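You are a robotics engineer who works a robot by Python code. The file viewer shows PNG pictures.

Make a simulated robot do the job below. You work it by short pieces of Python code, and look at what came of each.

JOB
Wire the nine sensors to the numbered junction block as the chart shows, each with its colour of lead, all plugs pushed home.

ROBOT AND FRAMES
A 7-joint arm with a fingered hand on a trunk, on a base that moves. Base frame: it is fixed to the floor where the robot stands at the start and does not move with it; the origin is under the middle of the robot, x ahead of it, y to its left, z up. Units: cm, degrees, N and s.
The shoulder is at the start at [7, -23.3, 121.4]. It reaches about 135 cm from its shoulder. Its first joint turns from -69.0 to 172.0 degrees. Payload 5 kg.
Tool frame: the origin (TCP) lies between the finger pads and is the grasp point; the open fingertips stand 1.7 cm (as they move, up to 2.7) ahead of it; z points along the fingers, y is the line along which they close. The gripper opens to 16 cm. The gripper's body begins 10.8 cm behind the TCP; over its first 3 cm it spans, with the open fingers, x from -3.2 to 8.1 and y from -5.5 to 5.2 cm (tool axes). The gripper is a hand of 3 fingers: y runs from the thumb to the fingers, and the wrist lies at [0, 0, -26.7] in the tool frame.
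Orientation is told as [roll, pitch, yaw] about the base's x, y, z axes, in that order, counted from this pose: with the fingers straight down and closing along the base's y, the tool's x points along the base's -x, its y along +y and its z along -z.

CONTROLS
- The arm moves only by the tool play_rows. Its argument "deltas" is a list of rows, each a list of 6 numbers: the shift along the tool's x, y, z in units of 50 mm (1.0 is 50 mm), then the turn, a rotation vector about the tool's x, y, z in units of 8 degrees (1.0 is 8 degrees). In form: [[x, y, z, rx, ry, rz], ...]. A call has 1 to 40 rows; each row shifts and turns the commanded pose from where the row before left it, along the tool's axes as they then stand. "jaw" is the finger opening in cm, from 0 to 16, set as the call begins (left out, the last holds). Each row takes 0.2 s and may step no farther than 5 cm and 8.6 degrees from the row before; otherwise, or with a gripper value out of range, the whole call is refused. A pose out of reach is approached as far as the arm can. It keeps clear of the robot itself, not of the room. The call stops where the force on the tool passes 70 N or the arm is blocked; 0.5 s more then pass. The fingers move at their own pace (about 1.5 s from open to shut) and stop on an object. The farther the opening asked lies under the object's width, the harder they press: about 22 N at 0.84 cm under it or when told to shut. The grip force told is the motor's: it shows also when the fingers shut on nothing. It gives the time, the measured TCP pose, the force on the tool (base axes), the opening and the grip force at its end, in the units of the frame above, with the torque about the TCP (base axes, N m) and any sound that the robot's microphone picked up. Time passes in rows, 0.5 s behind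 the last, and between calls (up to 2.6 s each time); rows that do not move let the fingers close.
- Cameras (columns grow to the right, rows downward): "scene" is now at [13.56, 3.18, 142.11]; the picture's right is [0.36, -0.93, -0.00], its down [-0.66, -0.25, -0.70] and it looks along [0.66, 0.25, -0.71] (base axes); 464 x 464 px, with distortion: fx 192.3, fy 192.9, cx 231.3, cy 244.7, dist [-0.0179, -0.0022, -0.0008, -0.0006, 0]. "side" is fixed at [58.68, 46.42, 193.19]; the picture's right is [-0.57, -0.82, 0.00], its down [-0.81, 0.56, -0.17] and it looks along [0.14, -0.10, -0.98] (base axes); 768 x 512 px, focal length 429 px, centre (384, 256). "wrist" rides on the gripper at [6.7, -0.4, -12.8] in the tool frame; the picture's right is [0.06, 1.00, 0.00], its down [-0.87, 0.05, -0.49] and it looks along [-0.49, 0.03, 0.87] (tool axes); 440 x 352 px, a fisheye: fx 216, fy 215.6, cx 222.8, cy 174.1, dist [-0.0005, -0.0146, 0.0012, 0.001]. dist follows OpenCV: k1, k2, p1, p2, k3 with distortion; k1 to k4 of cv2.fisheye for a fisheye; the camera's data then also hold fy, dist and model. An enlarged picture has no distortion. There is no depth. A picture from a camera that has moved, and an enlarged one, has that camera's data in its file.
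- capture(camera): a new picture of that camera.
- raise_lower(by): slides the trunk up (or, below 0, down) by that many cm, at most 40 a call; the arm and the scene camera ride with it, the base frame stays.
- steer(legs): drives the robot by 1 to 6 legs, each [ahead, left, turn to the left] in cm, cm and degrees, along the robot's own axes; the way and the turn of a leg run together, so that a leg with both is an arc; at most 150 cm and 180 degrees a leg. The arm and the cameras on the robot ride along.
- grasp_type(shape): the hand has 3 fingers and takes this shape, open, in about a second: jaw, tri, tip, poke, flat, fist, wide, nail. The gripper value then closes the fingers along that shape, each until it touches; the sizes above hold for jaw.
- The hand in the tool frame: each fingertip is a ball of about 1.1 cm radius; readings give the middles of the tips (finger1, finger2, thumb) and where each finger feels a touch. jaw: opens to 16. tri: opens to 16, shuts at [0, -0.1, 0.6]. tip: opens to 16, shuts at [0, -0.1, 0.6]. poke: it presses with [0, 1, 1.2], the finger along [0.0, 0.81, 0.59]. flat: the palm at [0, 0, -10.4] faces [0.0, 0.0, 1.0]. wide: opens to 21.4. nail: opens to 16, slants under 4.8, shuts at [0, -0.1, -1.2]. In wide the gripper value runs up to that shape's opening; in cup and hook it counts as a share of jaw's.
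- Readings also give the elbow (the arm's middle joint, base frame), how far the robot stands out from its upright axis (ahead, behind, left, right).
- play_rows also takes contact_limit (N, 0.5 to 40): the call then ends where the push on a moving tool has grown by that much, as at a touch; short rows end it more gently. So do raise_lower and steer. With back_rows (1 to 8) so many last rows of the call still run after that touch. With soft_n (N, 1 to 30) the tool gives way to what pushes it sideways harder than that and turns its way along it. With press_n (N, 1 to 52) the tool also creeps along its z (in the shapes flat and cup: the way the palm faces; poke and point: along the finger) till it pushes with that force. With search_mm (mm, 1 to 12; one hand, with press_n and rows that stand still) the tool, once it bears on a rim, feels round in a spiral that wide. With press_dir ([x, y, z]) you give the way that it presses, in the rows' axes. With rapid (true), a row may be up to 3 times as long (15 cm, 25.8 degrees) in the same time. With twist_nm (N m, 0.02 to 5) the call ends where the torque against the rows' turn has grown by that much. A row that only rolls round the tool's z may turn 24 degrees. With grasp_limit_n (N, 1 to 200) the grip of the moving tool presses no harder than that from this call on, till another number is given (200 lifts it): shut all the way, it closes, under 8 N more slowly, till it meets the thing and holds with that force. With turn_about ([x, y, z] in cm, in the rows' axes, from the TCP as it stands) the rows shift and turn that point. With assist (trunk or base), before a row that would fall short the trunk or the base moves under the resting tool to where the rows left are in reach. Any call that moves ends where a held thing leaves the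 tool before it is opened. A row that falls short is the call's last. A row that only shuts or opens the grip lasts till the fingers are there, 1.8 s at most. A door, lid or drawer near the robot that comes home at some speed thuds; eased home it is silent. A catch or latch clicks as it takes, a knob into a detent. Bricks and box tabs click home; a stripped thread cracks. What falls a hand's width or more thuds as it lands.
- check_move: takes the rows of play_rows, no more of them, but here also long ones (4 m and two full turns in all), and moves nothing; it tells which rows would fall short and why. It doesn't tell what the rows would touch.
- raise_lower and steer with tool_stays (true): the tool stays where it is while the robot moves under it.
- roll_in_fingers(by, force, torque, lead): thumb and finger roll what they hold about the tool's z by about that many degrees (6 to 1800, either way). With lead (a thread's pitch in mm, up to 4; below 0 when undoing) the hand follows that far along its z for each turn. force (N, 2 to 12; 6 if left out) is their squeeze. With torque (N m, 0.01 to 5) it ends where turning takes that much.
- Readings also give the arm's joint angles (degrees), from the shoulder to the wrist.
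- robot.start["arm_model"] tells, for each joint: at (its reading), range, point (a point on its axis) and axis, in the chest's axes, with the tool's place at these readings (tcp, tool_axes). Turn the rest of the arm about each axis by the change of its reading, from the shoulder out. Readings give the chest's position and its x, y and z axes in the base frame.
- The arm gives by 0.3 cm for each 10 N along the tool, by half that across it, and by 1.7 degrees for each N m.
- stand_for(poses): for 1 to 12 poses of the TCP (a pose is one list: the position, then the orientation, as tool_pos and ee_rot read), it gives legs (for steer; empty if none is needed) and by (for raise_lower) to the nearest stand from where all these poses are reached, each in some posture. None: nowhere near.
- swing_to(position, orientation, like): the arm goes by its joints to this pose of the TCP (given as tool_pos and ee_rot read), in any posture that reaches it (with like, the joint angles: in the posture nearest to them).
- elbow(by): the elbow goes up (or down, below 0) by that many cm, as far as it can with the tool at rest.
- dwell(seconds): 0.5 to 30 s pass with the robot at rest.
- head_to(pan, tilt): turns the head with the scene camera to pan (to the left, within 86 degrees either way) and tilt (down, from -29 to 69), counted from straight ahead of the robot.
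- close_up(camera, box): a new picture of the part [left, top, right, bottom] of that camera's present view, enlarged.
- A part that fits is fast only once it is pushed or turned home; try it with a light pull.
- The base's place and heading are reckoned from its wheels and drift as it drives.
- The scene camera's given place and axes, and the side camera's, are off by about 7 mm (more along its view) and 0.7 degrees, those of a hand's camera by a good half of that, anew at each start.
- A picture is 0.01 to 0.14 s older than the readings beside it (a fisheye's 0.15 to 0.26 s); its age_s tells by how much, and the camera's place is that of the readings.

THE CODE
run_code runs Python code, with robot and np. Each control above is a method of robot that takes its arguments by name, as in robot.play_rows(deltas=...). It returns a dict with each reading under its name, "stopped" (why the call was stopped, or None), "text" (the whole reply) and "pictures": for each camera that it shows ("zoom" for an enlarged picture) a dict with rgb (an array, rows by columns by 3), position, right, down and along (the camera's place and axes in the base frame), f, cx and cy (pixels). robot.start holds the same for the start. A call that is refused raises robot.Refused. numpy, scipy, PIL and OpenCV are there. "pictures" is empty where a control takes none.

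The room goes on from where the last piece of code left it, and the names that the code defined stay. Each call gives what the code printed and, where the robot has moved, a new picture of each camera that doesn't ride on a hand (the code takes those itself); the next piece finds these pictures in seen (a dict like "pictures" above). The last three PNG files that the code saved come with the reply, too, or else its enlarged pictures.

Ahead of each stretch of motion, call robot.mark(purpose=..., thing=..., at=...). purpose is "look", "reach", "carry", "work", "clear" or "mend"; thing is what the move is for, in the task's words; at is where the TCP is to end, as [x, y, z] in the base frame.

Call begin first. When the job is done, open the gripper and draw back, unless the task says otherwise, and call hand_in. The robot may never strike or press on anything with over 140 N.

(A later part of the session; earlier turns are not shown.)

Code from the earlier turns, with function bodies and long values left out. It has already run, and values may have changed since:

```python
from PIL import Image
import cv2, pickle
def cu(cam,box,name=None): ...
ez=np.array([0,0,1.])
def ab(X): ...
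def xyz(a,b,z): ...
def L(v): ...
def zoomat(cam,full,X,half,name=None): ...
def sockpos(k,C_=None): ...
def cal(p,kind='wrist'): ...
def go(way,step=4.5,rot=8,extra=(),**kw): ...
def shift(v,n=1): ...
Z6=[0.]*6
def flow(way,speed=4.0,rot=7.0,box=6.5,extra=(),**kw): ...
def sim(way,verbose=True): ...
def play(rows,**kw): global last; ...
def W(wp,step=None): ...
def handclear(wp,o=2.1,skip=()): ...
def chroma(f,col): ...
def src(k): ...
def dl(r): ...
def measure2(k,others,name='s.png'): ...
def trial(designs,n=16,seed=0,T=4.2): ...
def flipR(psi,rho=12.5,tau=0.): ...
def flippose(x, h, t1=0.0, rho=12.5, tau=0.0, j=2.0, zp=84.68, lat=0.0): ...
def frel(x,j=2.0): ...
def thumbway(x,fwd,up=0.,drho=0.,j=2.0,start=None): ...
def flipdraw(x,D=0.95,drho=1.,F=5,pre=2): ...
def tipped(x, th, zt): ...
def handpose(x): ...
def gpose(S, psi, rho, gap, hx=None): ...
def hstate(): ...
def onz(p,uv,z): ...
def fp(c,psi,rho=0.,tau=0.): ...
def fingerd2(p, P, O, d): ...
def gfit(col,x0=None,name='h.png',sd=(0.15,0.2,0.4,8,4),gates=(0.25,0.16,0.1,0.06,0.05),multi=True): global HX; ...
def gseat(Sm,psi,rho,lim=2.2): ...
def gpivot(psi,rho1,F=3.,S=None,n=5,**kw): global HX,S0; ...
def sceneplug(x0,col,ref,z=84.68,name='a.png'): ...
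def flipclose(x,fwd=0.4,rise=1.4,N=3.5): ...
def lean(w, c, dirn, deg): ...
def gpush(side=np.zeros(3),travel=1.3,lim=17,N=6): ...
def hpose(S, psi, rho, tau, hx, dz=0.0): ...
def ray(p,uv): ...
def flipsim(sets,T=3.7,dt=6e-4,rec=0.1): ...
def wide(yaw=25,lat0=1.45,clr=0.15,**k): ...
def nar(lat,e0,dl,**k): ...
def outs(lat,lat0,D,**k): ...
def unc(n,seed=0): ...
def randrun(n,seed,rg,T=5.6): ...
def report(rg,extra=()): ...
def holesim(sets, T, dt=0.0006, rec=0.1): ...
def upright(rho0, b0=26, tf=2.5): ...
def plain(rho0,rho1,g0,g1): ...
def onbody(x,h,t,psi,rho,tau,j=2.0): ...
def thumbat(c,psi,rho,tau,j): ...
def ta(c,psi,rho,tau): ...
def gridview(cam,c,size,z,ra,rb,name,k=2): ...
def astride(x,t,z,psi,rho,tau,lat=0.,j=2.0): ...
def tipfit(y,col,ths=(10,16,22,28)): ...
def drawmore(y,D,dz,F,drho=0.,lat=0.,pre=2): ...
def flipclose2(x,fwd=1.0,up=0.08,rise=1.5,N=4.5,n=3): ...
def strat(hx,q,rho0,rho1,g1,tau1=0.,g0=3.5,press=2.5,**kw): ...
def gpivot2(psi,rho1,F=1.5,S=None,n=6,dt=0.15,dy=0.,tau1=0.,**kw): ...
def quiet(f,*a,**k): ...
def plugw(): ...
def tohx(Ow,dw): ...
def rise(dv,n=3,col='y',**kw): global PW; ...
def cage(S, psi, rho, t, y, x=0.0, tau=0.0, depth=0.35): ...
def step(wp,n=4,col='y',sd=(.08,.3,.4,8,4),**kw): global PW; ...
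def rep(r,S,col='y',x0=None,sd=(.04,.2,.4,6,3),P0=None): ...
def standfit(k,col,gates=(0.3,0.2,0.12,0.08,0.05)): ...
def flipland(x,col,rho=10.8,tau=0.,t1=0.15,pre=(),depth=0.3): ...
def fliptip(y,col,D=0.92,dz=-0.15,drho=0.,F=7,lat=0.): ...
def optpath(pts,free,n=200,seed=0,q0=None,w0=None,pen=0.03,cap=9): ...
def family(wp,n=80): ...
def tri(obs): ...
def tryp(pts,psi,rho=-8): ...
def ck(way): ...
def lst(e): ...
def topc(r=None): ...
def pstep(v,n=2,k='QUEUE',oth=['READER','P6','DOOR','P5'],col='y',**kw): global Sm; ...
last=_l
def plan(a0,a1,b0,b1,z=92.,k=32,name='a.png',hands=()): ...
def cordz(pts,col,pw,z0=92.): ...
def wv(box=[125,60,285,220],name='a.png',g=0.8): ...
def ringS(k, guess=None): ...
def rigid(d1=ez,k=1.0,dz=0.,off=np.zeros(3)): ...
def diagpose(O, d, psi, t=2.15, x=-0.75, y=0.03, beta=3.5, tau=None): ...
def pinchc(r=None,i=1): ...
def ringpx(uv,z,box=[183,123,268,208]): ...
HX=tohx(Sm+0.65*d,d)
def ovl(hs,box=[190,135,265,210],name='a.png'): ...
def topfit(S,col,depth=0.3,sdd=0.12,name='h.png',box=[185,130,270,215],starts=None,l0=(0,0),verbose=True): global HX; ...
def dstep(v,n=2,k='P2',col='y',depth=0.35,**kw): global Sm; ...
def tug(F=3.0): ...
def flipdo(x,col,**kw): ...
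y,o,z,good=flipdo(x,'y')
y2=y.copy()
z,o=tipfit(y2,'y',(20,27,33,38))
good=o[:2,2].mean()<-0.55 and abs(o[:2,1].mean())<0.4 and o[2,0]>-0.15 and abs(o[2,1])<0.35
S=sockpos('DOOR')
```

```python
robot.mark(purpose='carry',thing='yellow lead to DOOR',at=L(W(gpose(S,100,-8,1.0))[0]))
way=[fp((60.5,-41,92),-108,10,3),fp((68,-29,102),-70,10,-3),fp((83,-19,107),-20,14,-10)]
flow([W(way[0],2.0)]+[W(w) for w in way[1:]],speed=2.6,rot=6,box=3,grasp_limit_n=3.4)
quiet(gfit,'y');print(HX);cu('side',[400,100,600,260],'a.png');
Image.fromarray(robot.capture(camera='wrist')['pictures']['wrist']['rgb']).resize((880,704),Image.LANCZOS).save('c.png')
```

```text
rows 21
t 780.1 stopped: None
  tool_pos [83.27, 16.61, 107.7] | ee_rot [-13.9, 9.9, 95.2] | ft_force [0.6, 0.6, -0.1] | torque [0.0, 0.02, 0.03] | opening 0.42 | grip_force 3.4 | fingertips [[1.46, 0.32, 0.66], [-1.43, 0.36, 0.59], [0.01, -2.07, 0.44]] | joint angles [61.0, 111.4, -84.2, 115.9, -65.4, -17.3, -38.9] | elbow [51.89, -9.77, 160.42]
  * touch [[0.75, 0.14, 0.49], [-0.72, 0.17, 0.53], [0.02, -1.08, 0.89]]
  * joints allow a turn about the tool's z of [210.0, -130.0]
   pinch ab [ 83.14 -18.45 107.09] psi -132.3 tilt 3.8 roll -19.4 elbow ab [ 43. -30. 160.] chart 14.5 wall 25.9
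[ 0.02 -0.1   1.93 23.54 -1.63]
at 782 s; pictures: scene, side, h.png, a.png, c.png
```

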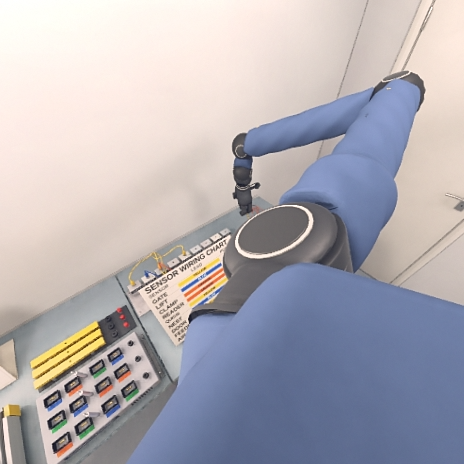

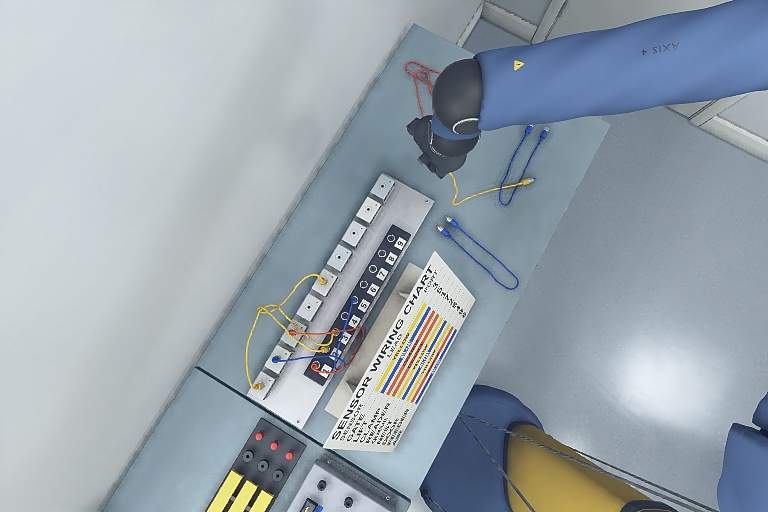

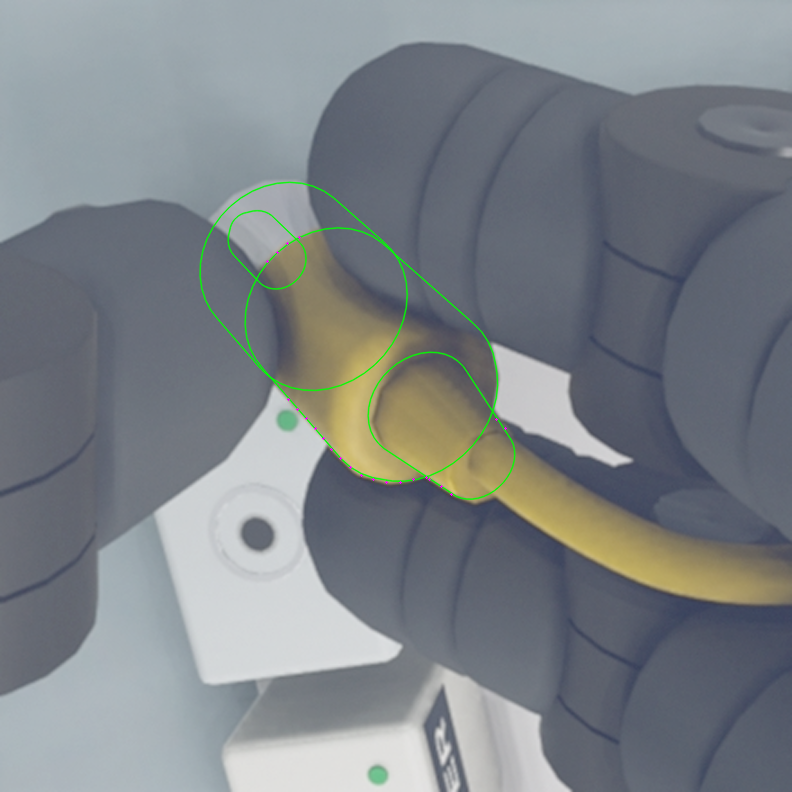

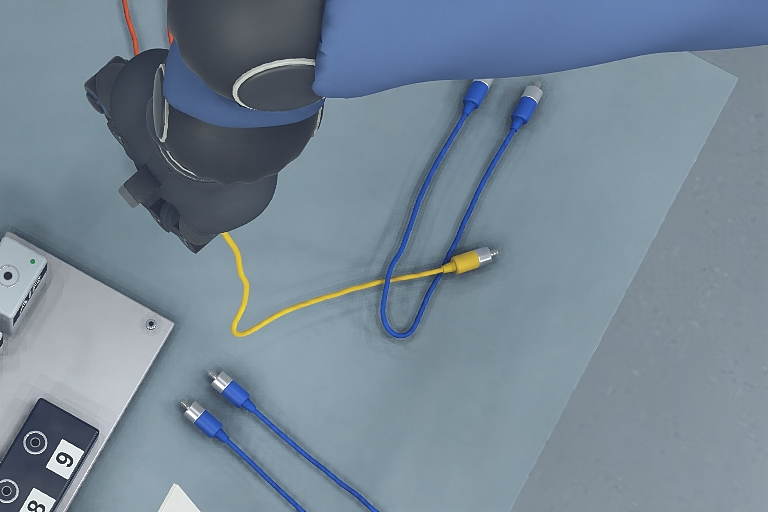

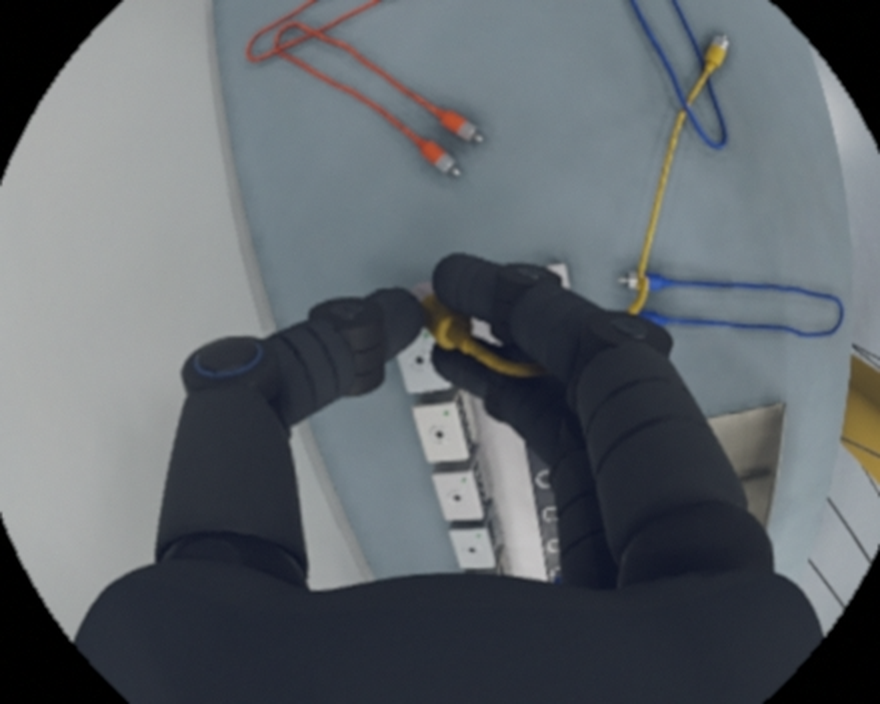

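```python
way=[fp((96,-21,110),15,16,-20),fp((100.5,-21,120),50,19,-35),fp((101,-21,129),80,18,-45)]
print(sim(way))
flow([W(w) for w in way],speed=2.3,rot=5,box=4)
quiet(gfit,'y');print(HX);cu('side',[330,60,600,260],'a.png');
pc0=robot.capture(camera='scene')['pictures']['scene'];zoomat('scene',pc0,xyz(98,-24,92),45,'b.png');
```

```text
[ 96. -21. 111.] [ 60. 106. -79. 106. -59. -20. -81.] m 19 chart 15.9 wall 14.5
    [100. -21. 121.] [  62.  115.  -79.  109.  -39.  -15. -125.] m 29 chart 23.9 wall 13.6
    [101. -21. 129.] [  63.  122.  -79.  106.  -27.    7. -156.] m 16 chart 30.1 wall 13.9
(15.944762079333543, 15.8792564921259, 13.578657192401678, 0.007484555163203815)
rows 26
t 788.2 stopped: None
  tool_pos [100.51, 22.61, 129.32] | ee_rot [-17.9, 45.2, -165.4] | ft_force [0.7, -0.4, -0.1] | torque [-0.02, 0.0, -0.02] | opening 0.39 | grip_force 2.9 | fingertips [[1.46, 0.32, 0.66], [-1.43, 0.36, 0.59], [0.02, -1.91, 0.43]] | joint angles [63.0, 122.3, -78.7, 106.4, -26.2, 6.3, -155.6] | elbow [42.89, -14.37, 164.31]
  * touch [[0.59, 0.16, 0.67], [-0.67, 0.21, 0.51], [-0.01, -1.11, 0.95]]
  * joints allow a turn about the tool's z of [340.0, -20.0]
   pinch ab [100.75 -20.49 128.47] psi -14.4 tilt 45.3 roll -31.5 elbow ab [ 33. -30. 164.] chart 35.2 wall 14.4
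[ 0.01 -0.07  1.99 23.7  -3.21]
at 791 s; pictures: scene, side, h.png, a.png, b.png
```

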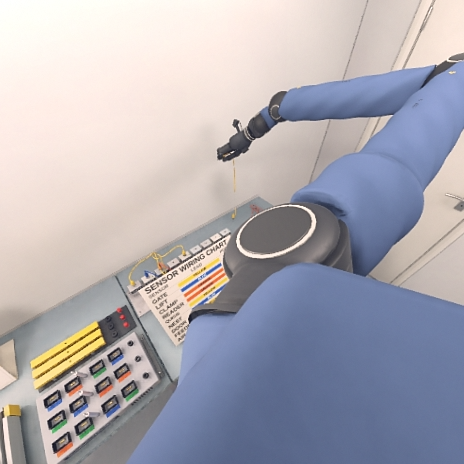

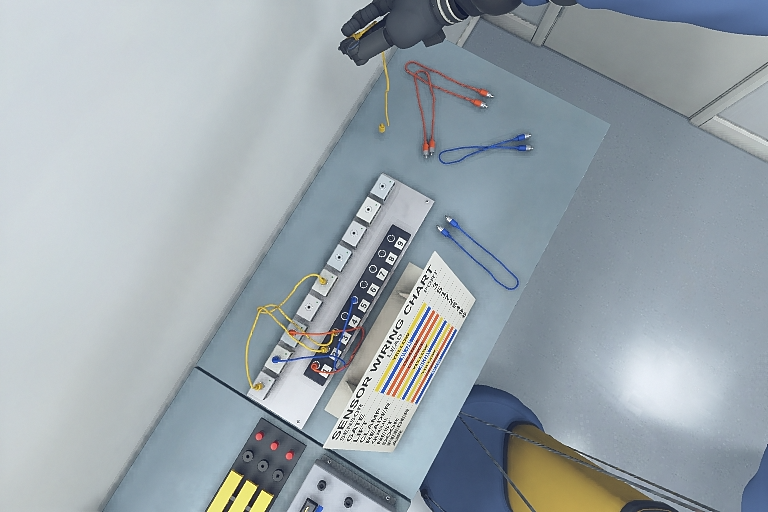

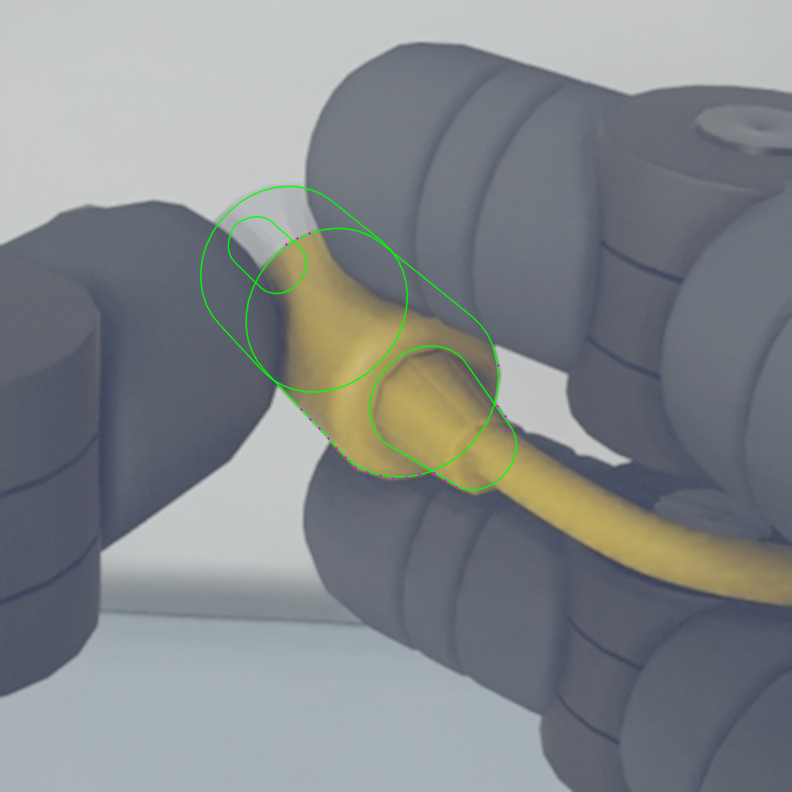

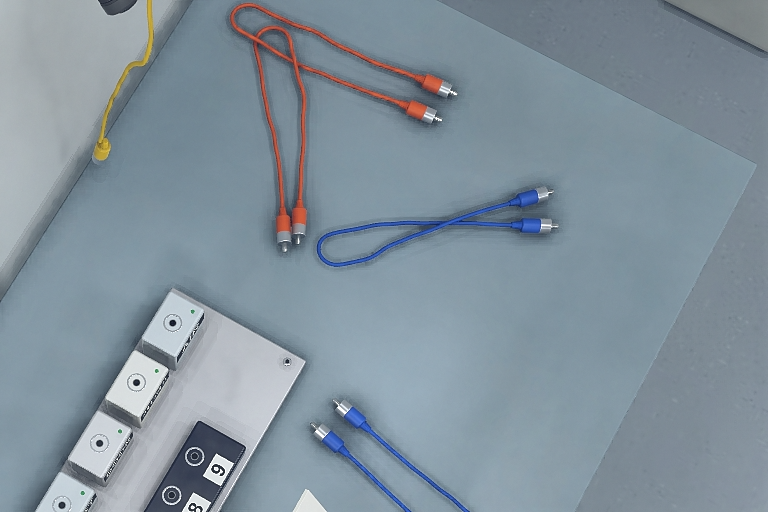

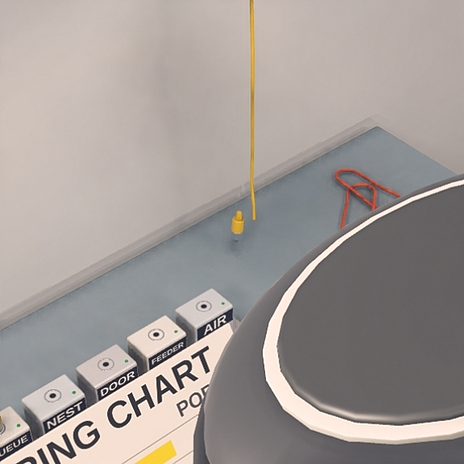

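```python
def hang(col,guess,name='a.png'):
    ps=cal(robot.capture(camera='side')['pictures']['side'],'side');a_=cal(zoomat('side',ps,guess,42),'side')
    pc0=robot.capture(camera='scene')['pictures']['scene'];b_=cal(zoomat('scene',pc0,guess,39),'scene');ob=[]
    for p in (a_,b_):
        K=cv2.GaussianBlur(chroma(p['rgb'].astype(np.float32),col),(0,0),1.0);m=(K>0.45*K.max()).astype(np.uint8);dt=cv2.GaussianBlur(cv2.distanceTransform(m,cv2.DIST_L2,5),(0,0),1.5);v,u=np.unravel_index(dt.argmax(),dt.shape);ob.append((p,(u,v)))
    im=np.hstack([a_['rgb'][:464],b_['rgb']]).copy();cv2.circle(im,tuple(int(c) for c in ob[0][1]),3,(255,0,255),-1);cv2.circle(im,(768+int(ob[1][1][0]),int(ob[1][1][1])),3,(255,0,255),-1);Image.fromarray(im).save(name)
    return tri(ob)
X=hang('y',xyz(100,-25,89))
```

```text
tri [ 94.39 -29.6   89.19] miss [0.07, 0.07]
at 794 s; pictures: a.png
```

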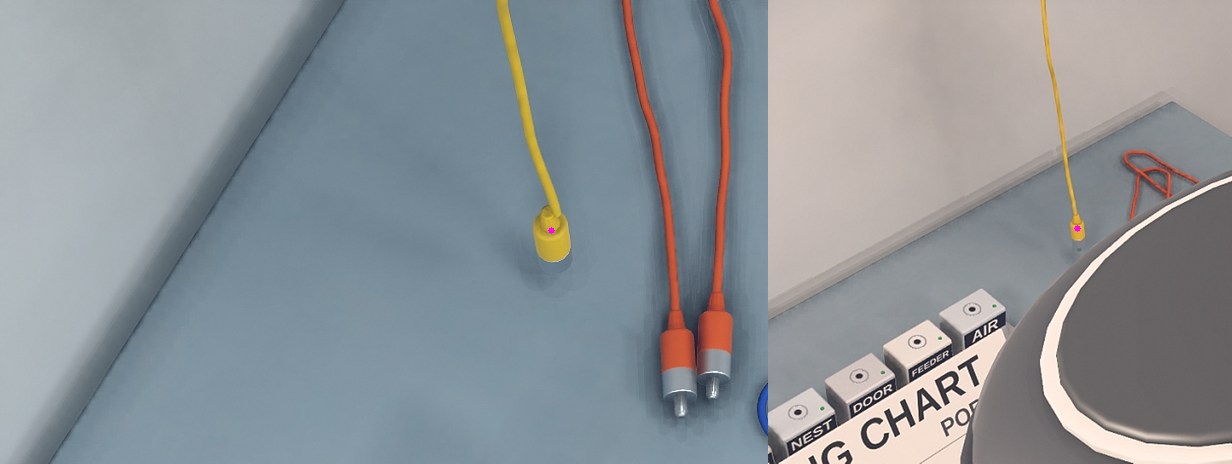

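```python
psi=100
way=[fp((101.3,-20.7,126.3),80,18,-46),fp((101,-14,124),82,17,-46),fp((99.5,-5.5,118.5),85,16,-45),fp((96.5,1,108),92,12,-36)]
print(sim(way))
flow([W(way[0],0.33),W(way[1],1.8),W(way[2]),W(way[3])],speed=2.6,rot=6,box=2.5)
cu('side',[290,80,470,260],'a.png');quiet(gfit,'y');print(HX)
```

```text
[101. -21. 127.] [  64.  121.  -82.  106.  -23.    5. -157.] m 15 chart 33.2 wall 14.2
    [101. -14. 124.] [  64.  119.  -83.  112.  -22.   -2. -156.] m 16 chart 28.1 wall 14.3
    [ 99.  -5. 119.] [  63.  115.  -87.  118.  -20.  -10. -155.] m 16 chart 20.7 wall 14.8
    [ 96.   1. 109.] [  59.  107.  -89.  119.  -24.  -14. -155.] m 17 chart 13.3 wall 16.1
(15.099347573454228, 13.253157608655211, 14.17872064625206, 0.00420683063234435)
rows 24
t 801.7 stopped: None
  tool_pos [86.74, 40.51, 108.56] | ee_rot [-11.9, 36.0, -152.9] | ft_force [0.0, -1.1, 0.1] | torque [0.02, -0.01, -0.01] | opening 0.39 | grip_force 3.6 | fingertips [[1.46, 0.32, 0.66], [-1.43, 0.36, 0.59], [0.02, -1.91, 0.43]] | joint angles [58.8, 108.2, -88.5, 119.2, -23.3, -13.6, -155.1] | elbow [54.07, -8.21, 158.69]
  * touch [[0.71, 0.37, 0.63], [-0.74, 0.15, 0.48], [-0.1, -0.96, 0.84]]
  * joints allow a turn about the tool's z of [330.0, -20.0]
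   pinch ab [ 95.61   1.45 107.73] psi -10.4 tilt 33.8 roll -25.6 elbow ab [ 46. -29. 159.] chart 13.2 wall 17.2
[ 0.02 -0.03  2.08 24.   -4.04]
at 802 s; pictures: scene, side, a.png, h.png
```

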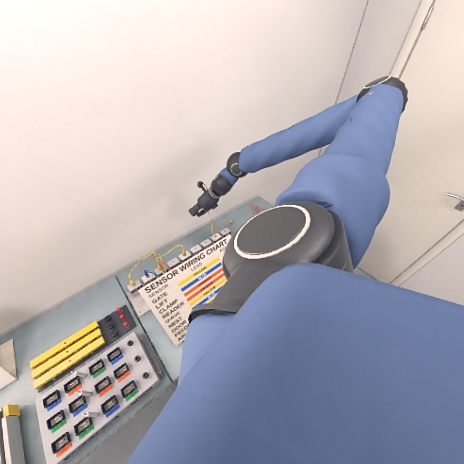

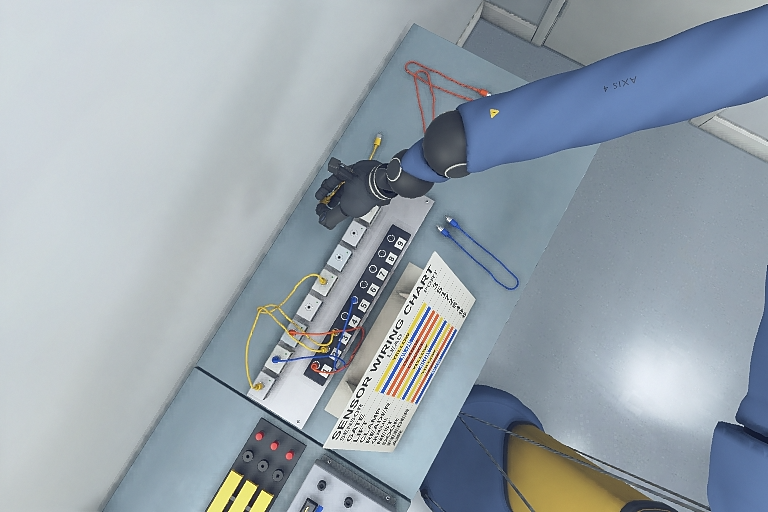

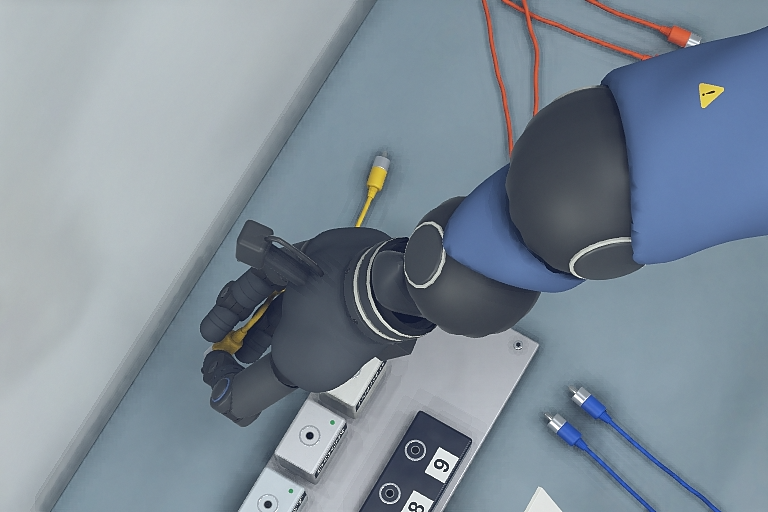

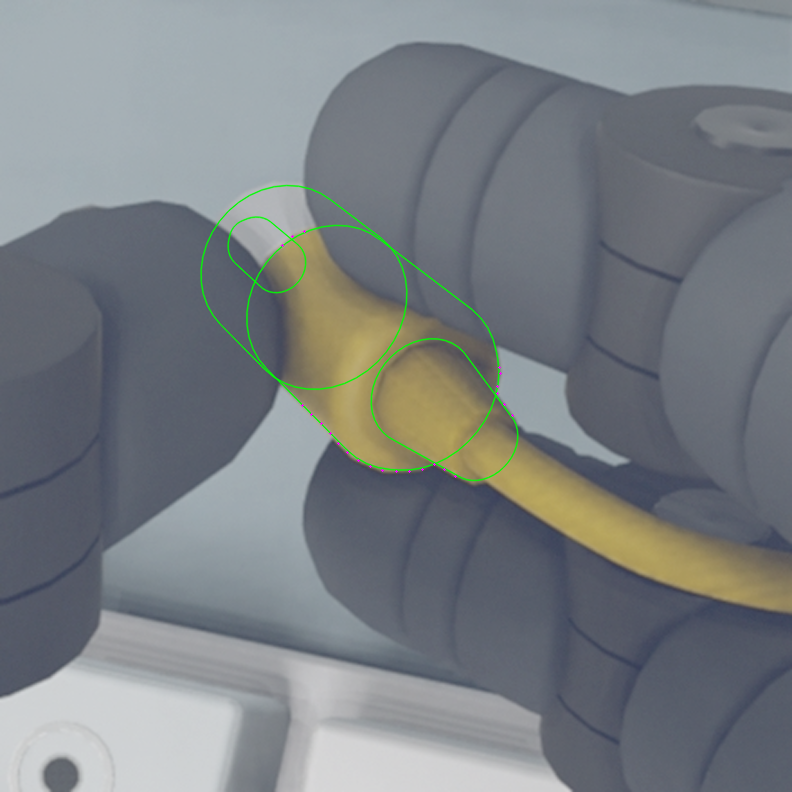

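```python
rho=-21
way=[fp((93.5,1.6,100.5),96,0,-20),gpose(S,psi,rho+6,3.0),gpose(S,psi,rho,0.9)]
print(sim(way+[gpose(S,psi,rho,-0.4)]));print(handclear(gpose(S,psi,rho,-0.4),0.4))
flow([W(way[0]),W(way[1]),W(way[2],0.9)],speed=2.2,rot=5.5,box=2.5)
gfit('y');OTH=['NEST','FEEDER','P7','P8','P9','AIR'];Sm=measure2('DOOR',OTH);print(hstate())
```

```text
[ 93.   2. 101.] [  56.   98.  -83.  116.  -48.  -19. -146.] m 20 chart 11.5 wall 17.1
    [91.  1. 97.] [  57.   85.  -80.  109.  -76.  -24. -138.] m 8 chart 11.7 wall 15.1
    [91.  1. 94.] [  56.   81.  -81.  108.  -81.  -30. -133.] m 3 chart 11.6 wall 14.6
    [91.  1. 93.] [  55.   81.  -81.  107.  -80.  -31. -133.] m 4 chart 11.4 wall 14.6
(3.0419816268592856, 11.439292778628854, 14.60340554806072, 0.012087427142199896)
sens 1.1 block 6.8 wall 13.6 table 8.0 plug 5.5 QUEUE
rows 13
t 808.3 stopped: None
  tool_pos [82.29, 38.31, 94.35] | ee_rot [20.9, 4.0, -145.0] | ft_force [-1.5, 0.2, -1.1] | torque [-0.01, 0.02, -0.01] | opening 0.27 | grip_force 3.4 | fingertips [[1.49, 0.14, 0.6], [-1.43, 0.36, 0.59], [-0.03, -1.85, 0.44]] | joint angles [59.5, 82.0, -85.0, 108.9, -79.9, -29.9, -132.9] | elbow [67.9, 8.94, 145.7]
  * touch [[0.76, 0.19, 0.51], [-0.64, 0.16, 0.47], [0.06, -0.87, 0.77]]
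  * joints allow a turn about the tool's z of [300.0, -30.0]
   pinch ab [90.29  0.91 93.77] psi -16.4 tilt 13.0 roll 14.5 elbow ab [ 66. -19. 146.] chart 11.3 wall 15.0
gfit [ 0.05  0.    2.18 19.92 -3.26] pin end [-0.11 -0.94  3.21] n 53 q 50 rms 0.006 sd [0.04 0.04 0.1  1.49 1.43] t of pads [2.31 2.23 1.7 ] gaps [-0.17 -0.09  0.04]
   DOOR off [-0.15 -0.02] q 0.25
   NEST off [-0.16 -0.03] q 0.63
   FEEDER off [-0.6  -0.21] q 0.04
   P7 off [ 0.6  -0.29] q 0.03
   P8 off [-0.16 -0.04] q 0.78
   P9 off [-0.15 -0.02] q 0.75
   AIR off [-0.14  0.02] q 0.25
socket shift [-0.32  0.08 -0.06] rot [0.09 0.09 0.19] sd [0.01 0.01 0.03] px 0.3 ['DOOR', 'NEST', 'P8', 'P9', 'AIR']
pin end - socket [ 0.18 -0.48  0.76]
pin tip [91.12  0.89 90.71] psi 98.6 rho -20.8 tau -4.0 lean [-0.9   0.84]
at 809 s; pictures: scene, side, h.png, s.png
```

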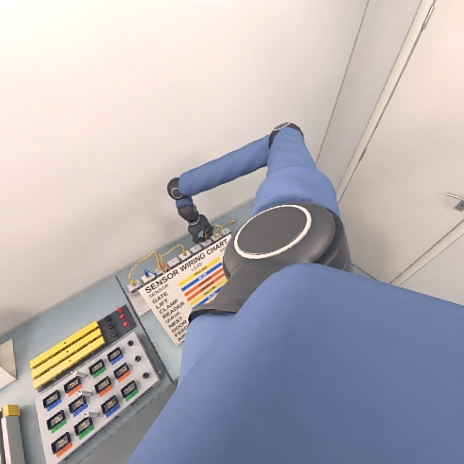

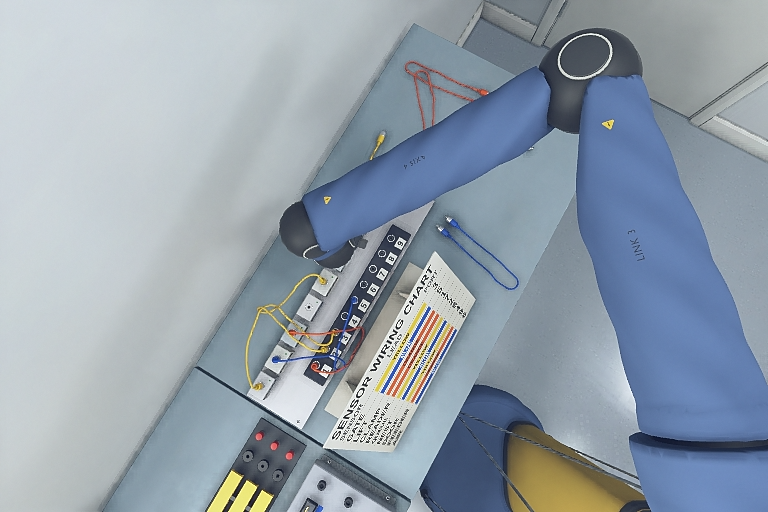

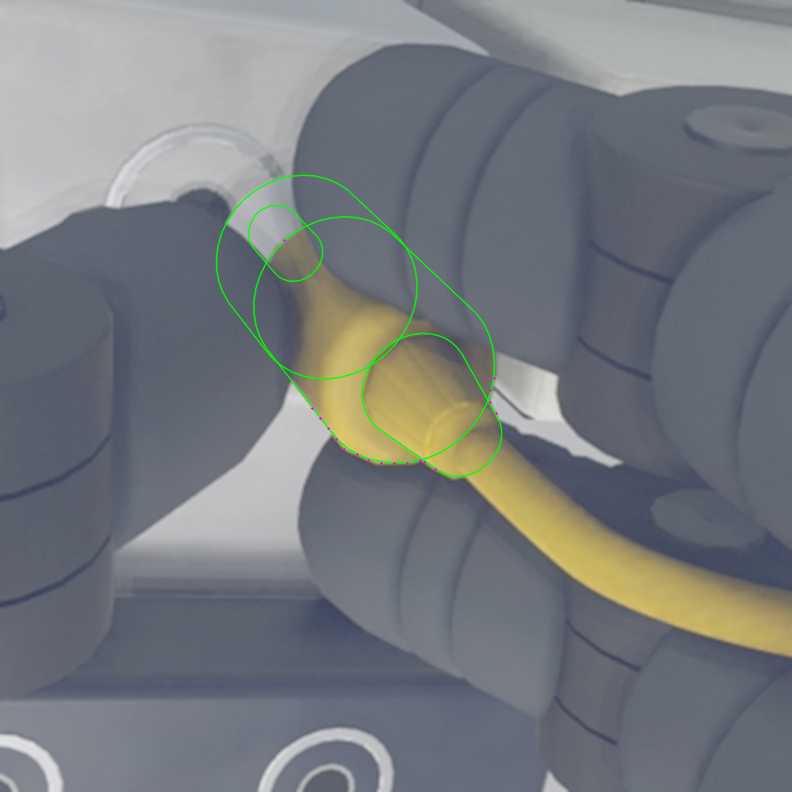

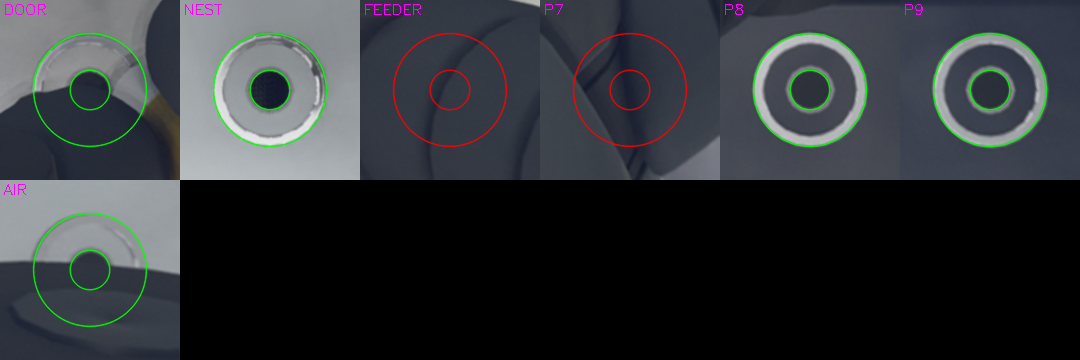

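```python
rho=-20;robot.mark(purpose='work',thing='yellow plug into DOOR',at=L(W(gpose(Sm,psi,rho,-0.9))[0]))
r=go([W(gpose(Sm,psi,rho,0.3),0.3),W(gpose(Sm,psi,rho,0.12),0.12),W(gpose(Sm,psi,rho,-0.52),0.16)],rot=2.5,extra=[Z6,Z6])
Sm=quiet(measure2,'DOOR',OTH);rep(r,Sm,'y',sd=(.06,.2,.3,6,3))
```

```text
t 811.7 stopped: None
  tool_pos [82.14, 38.64, 93.35] | ee_rot [19.9, 3.0, -145.0] | ft_force [-1.1, 0.1, 3.7] | torque [0.01, 0.0, 0.03] | opening 0.25 | grip_force 3.3 | fingertips [[1.5, 0.28, 0.54], [-1.48, 0.34, 0.56], [-0.03, -1.85, 0.44]] | joint angles [58.8, 81.3, -85.0, 107.8, -78.9, -28.8, -133.8] | elbow [68.15, 9.3, 145.31]
  * mean force [-0.54, 0.07, 3.21]
  * touch [[0.77, 0.25, 0.42], [-0.63, 0.12, 0.61], [0.01, -0.87, 0.78]]
  * joints allow a turn about the tool's z of [300.0, -30.0]
   pinch ab [90.28  1.28 92.78] psi -16.0 tilt 11.5 roll 14.0 elbow ab [ 66. -19. 145.] chart 11.5 wall 14.7
heard None None F [-0.46  0.29  3.21] z 93.35 hx [ 0.04  0.04  2.08 19.82 -4.63] pin [-0.02 -0.01 -0.16] lean [1.6 0.4] tips y [0.28, 0.34, -1.85] g 3.3 th [0.01, -0.87, 0.78]
at 812 s; pictures: scene, side, s.png, h.png
```

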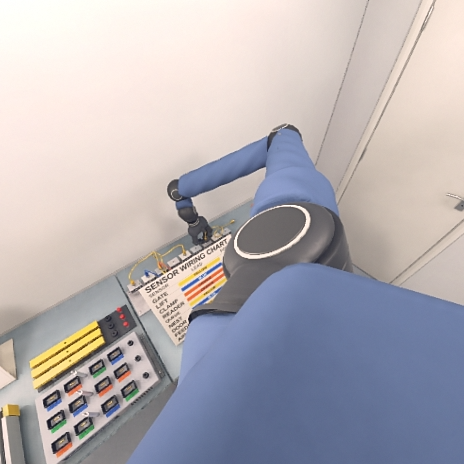

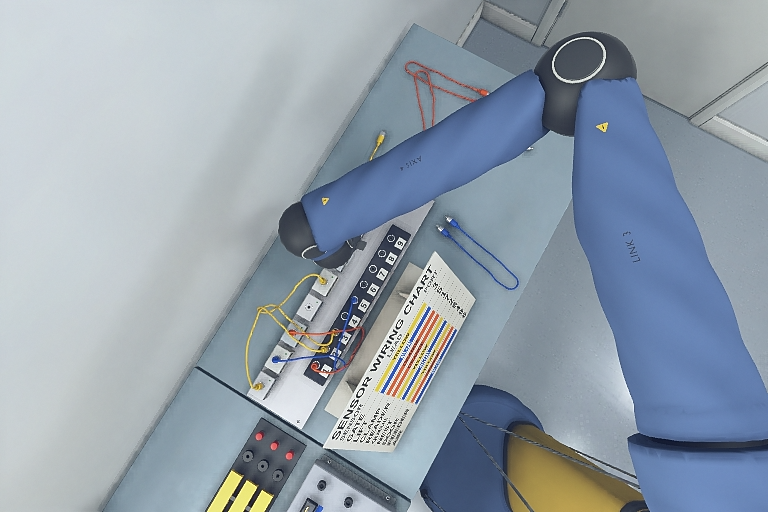

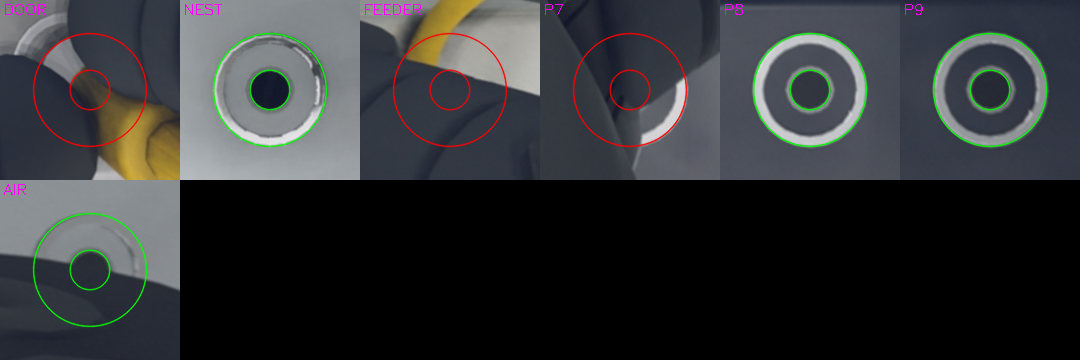

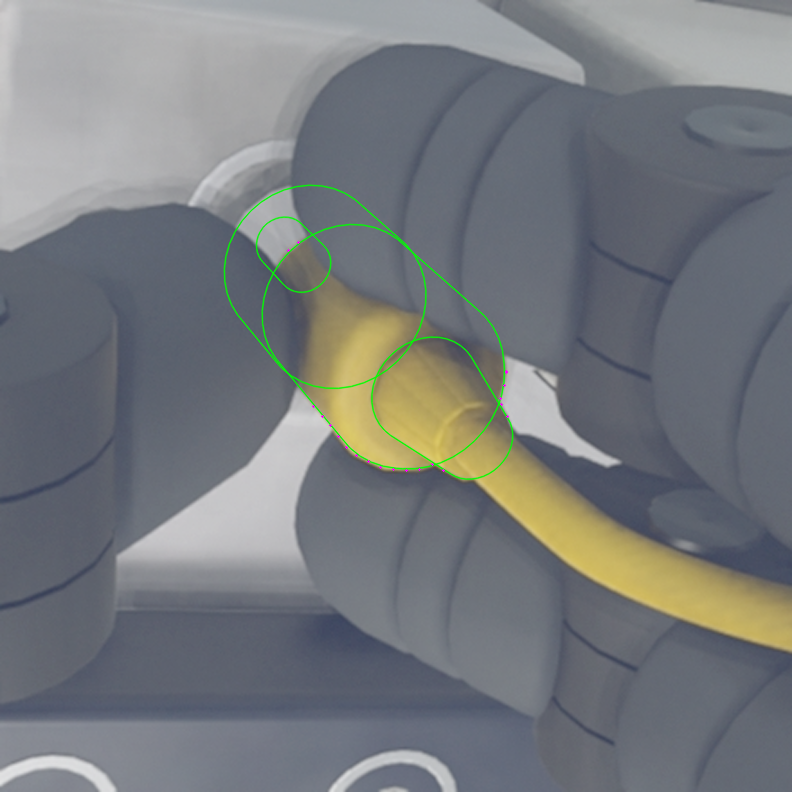

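```python
def sv(k,half=14,name='a.png',dz=2):
    pc0=robot.capture(camera='scene')['pictures']['scene'];pc=cal(zoomat('scene',pc0,sockpos(k)+dz*ez,half),'scene')
    Image.fromarray(np.clip(255*(pc['rgb']/255.)**0.75,0,255).astype(np.uint8)).resize((928,928),Image.LANCZOS).save(name);return pc
sv('DOOR');topfit(Sm,'y',depth=0.3,sdd=0.2,box=[183,123,268,208]);print(last['touch'])
```

```text
topfit lean [1.3 0.2] depth 0.17 pin off [-0.01 -0.01] q 66 hx [ 0.04  0.05  2.08 19.9  -4.34]
[[0.77, 0.25, 0.42], [-0.63, 0.12, 0.61], [0.01, -0.87, 0.78]]
at 812 s; pictures: a.png, h.png
```

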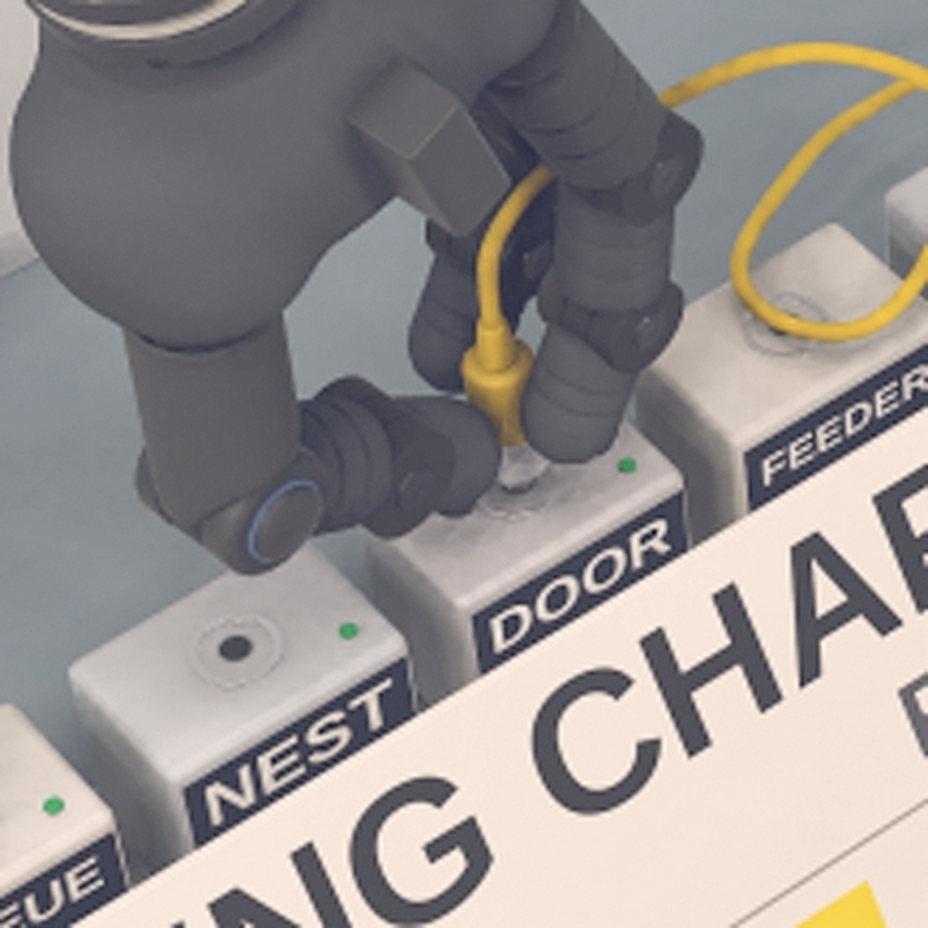

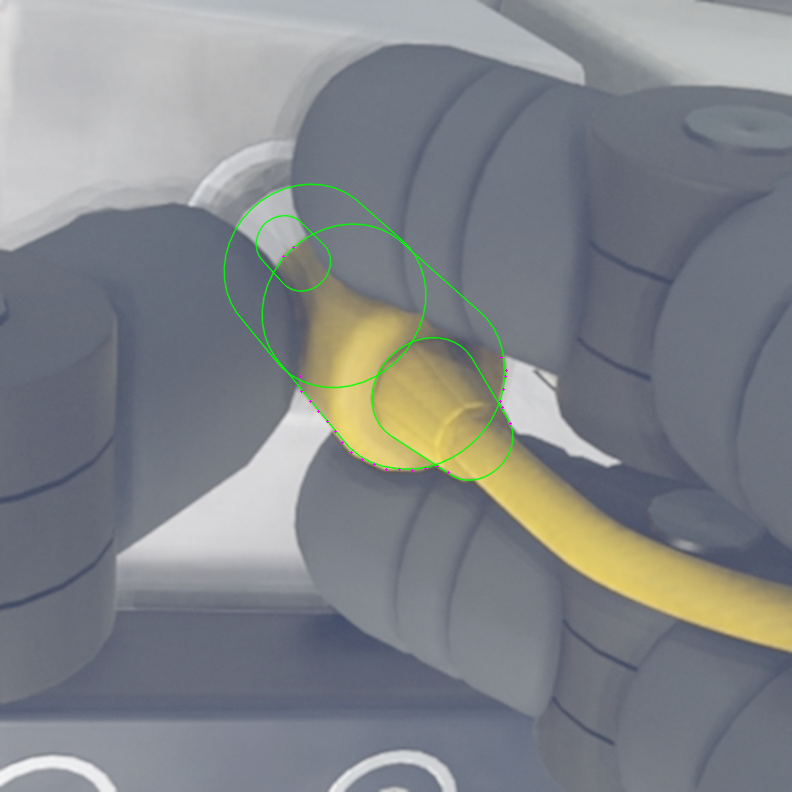

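```python
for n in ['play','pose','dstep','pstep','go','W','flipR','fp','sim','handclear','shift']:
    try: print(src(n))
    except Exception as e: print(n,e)
print(last['text'])
wv();
```

```text
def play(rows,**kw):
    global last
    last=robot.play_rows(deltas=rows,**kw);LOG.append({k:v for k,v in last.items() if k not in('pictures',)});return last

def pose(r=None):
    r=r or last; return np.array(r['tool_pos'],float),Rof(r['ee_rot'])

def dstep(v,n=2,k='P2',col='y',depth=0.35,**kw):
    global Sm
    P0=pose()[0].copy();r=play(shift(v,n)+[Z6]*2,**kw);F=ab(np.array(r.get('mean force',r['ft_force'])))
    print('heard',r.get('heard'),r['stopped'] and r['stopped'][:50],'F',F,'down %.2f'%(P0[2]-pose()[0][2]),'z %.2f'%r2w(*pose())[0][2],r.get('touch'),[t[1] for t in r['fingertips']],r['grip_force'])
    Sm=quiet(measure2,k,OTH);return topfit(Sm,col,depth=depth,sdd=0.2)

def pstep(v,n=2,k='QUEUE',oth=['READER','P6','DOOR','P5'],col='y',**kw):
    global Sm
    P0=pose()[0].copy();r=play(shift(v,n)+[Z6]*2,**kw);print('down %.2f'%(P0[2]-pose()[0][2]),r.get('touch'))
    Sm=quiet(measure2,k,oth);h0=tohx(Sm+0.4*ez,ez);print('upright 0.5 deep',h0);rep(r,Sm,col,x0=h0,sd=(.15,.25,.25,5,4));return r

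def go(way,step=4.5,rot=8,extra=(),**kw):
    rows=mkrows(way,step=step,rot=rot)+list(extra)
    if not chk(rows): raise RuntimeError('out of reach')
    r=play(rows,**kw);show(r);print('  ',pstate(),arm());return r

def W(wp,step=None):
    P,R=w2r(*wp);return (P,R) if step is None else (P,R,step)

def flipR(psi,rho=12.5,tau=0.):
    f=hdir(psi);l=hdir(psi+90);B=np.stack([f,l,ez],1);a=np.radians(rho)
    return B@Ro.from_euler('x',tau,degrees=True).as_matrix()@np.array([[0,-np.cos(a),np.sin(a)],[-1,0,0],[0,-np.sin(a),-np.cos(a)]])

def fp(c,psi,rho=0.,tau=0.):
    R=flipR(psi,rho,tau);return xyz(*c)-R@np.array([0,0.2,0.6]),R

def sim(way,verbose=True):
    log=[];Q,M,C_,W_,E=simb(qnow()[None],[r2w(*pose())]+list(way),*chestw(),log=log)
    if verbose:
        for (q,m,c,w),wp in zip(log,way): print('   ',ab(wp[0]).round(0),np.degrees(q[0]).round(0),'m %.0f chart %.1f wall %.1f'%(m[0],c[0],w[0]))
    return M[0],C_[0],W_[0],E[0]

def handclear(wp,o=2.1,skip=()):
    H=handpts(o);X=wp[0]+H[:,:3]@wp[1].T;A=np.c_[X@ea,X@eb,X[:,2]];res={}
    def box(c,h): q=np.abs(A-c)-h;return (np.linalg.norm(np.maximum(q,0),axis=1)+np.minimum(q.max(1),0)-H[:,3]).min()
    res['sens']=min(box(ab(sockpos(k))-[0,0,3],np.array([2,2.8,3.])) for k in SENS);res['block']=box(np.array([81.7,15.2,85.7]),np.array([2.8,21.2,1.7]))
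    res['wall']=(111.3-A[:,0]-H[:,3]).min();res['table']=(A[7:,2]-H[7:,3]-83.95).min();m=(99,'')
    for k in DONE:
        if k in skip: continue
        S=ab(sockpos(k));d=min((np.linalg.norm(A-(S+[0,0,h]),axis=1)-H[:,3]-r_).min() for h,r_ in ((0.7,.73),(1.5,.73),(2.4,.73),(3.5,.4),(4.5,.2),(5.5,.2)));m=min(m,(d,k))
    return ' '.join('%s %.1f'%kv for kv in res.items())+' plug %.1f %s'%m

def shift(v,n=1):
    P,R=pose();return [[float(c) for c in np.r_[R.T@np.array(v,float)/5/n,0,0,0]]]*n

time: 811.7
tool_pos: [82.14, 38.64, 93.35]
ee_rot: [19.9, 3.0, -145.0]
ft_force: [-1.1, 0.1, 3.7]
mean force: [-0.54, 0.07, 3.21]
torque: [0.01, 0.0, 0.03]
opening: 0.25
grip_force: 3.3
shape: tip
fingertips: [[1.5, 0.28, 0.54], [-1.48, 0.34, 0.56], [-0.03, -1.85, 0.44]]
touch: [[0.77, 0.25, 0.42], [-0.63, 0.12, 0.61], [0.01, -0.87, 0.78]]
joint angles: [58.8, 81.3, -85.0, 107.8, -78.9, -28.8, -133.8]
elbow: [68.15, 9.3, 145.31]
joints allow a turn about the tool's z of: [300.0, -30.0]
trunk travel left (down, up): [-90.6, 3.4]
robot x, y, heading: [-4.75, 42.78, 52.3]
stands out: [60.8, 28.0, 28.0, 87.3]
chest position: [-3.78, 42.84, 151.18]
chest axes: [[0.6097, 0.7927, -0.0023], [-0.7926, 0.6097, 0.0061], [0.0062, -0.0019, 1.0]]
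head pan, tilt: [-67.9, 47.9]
at 812 s; pictures: a.png
```

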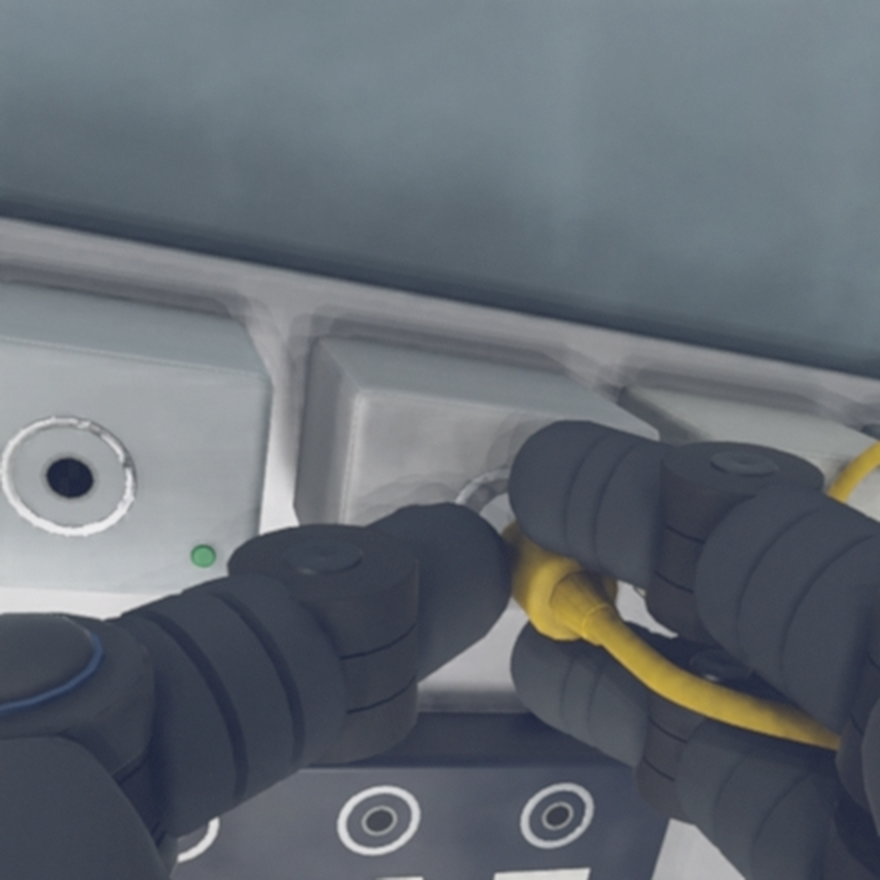

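```python
robot.mark(purpose='work',thing='yellow plug into DOOR',at=[82.1,38.6,92.7])
r=play(shift(-0.25*ez,2)+[Z6]*2);Sm=quiet(measure2,'DOOR',OTH);rep(r,Sm,'y');print(r['touch'],r['fingertips'])
```

```text
heard None None F [0.03 0.75 3.9 ] z 93.22 hx [ 0.04  0.07  1.97 20.53 -5.03] pin [-0.02 -0.02 -0.25] lean [ 2.1 -0.3] tips y [0.28, 0.34, -1.85] g 3.4 th [-0.03, -0.86, 0.73]
[[0.77, 0.22, 0.44], [-0.65, 0.1, 0.63], [-0.03, -0.86, 0.73]] [[1.5, 0.28, 0.54], [-1.48, 0.34, 0.56], [-0.03, -1.85, 0.44]]
at 813 s; pictures: scene, side, s.png, h.png
```

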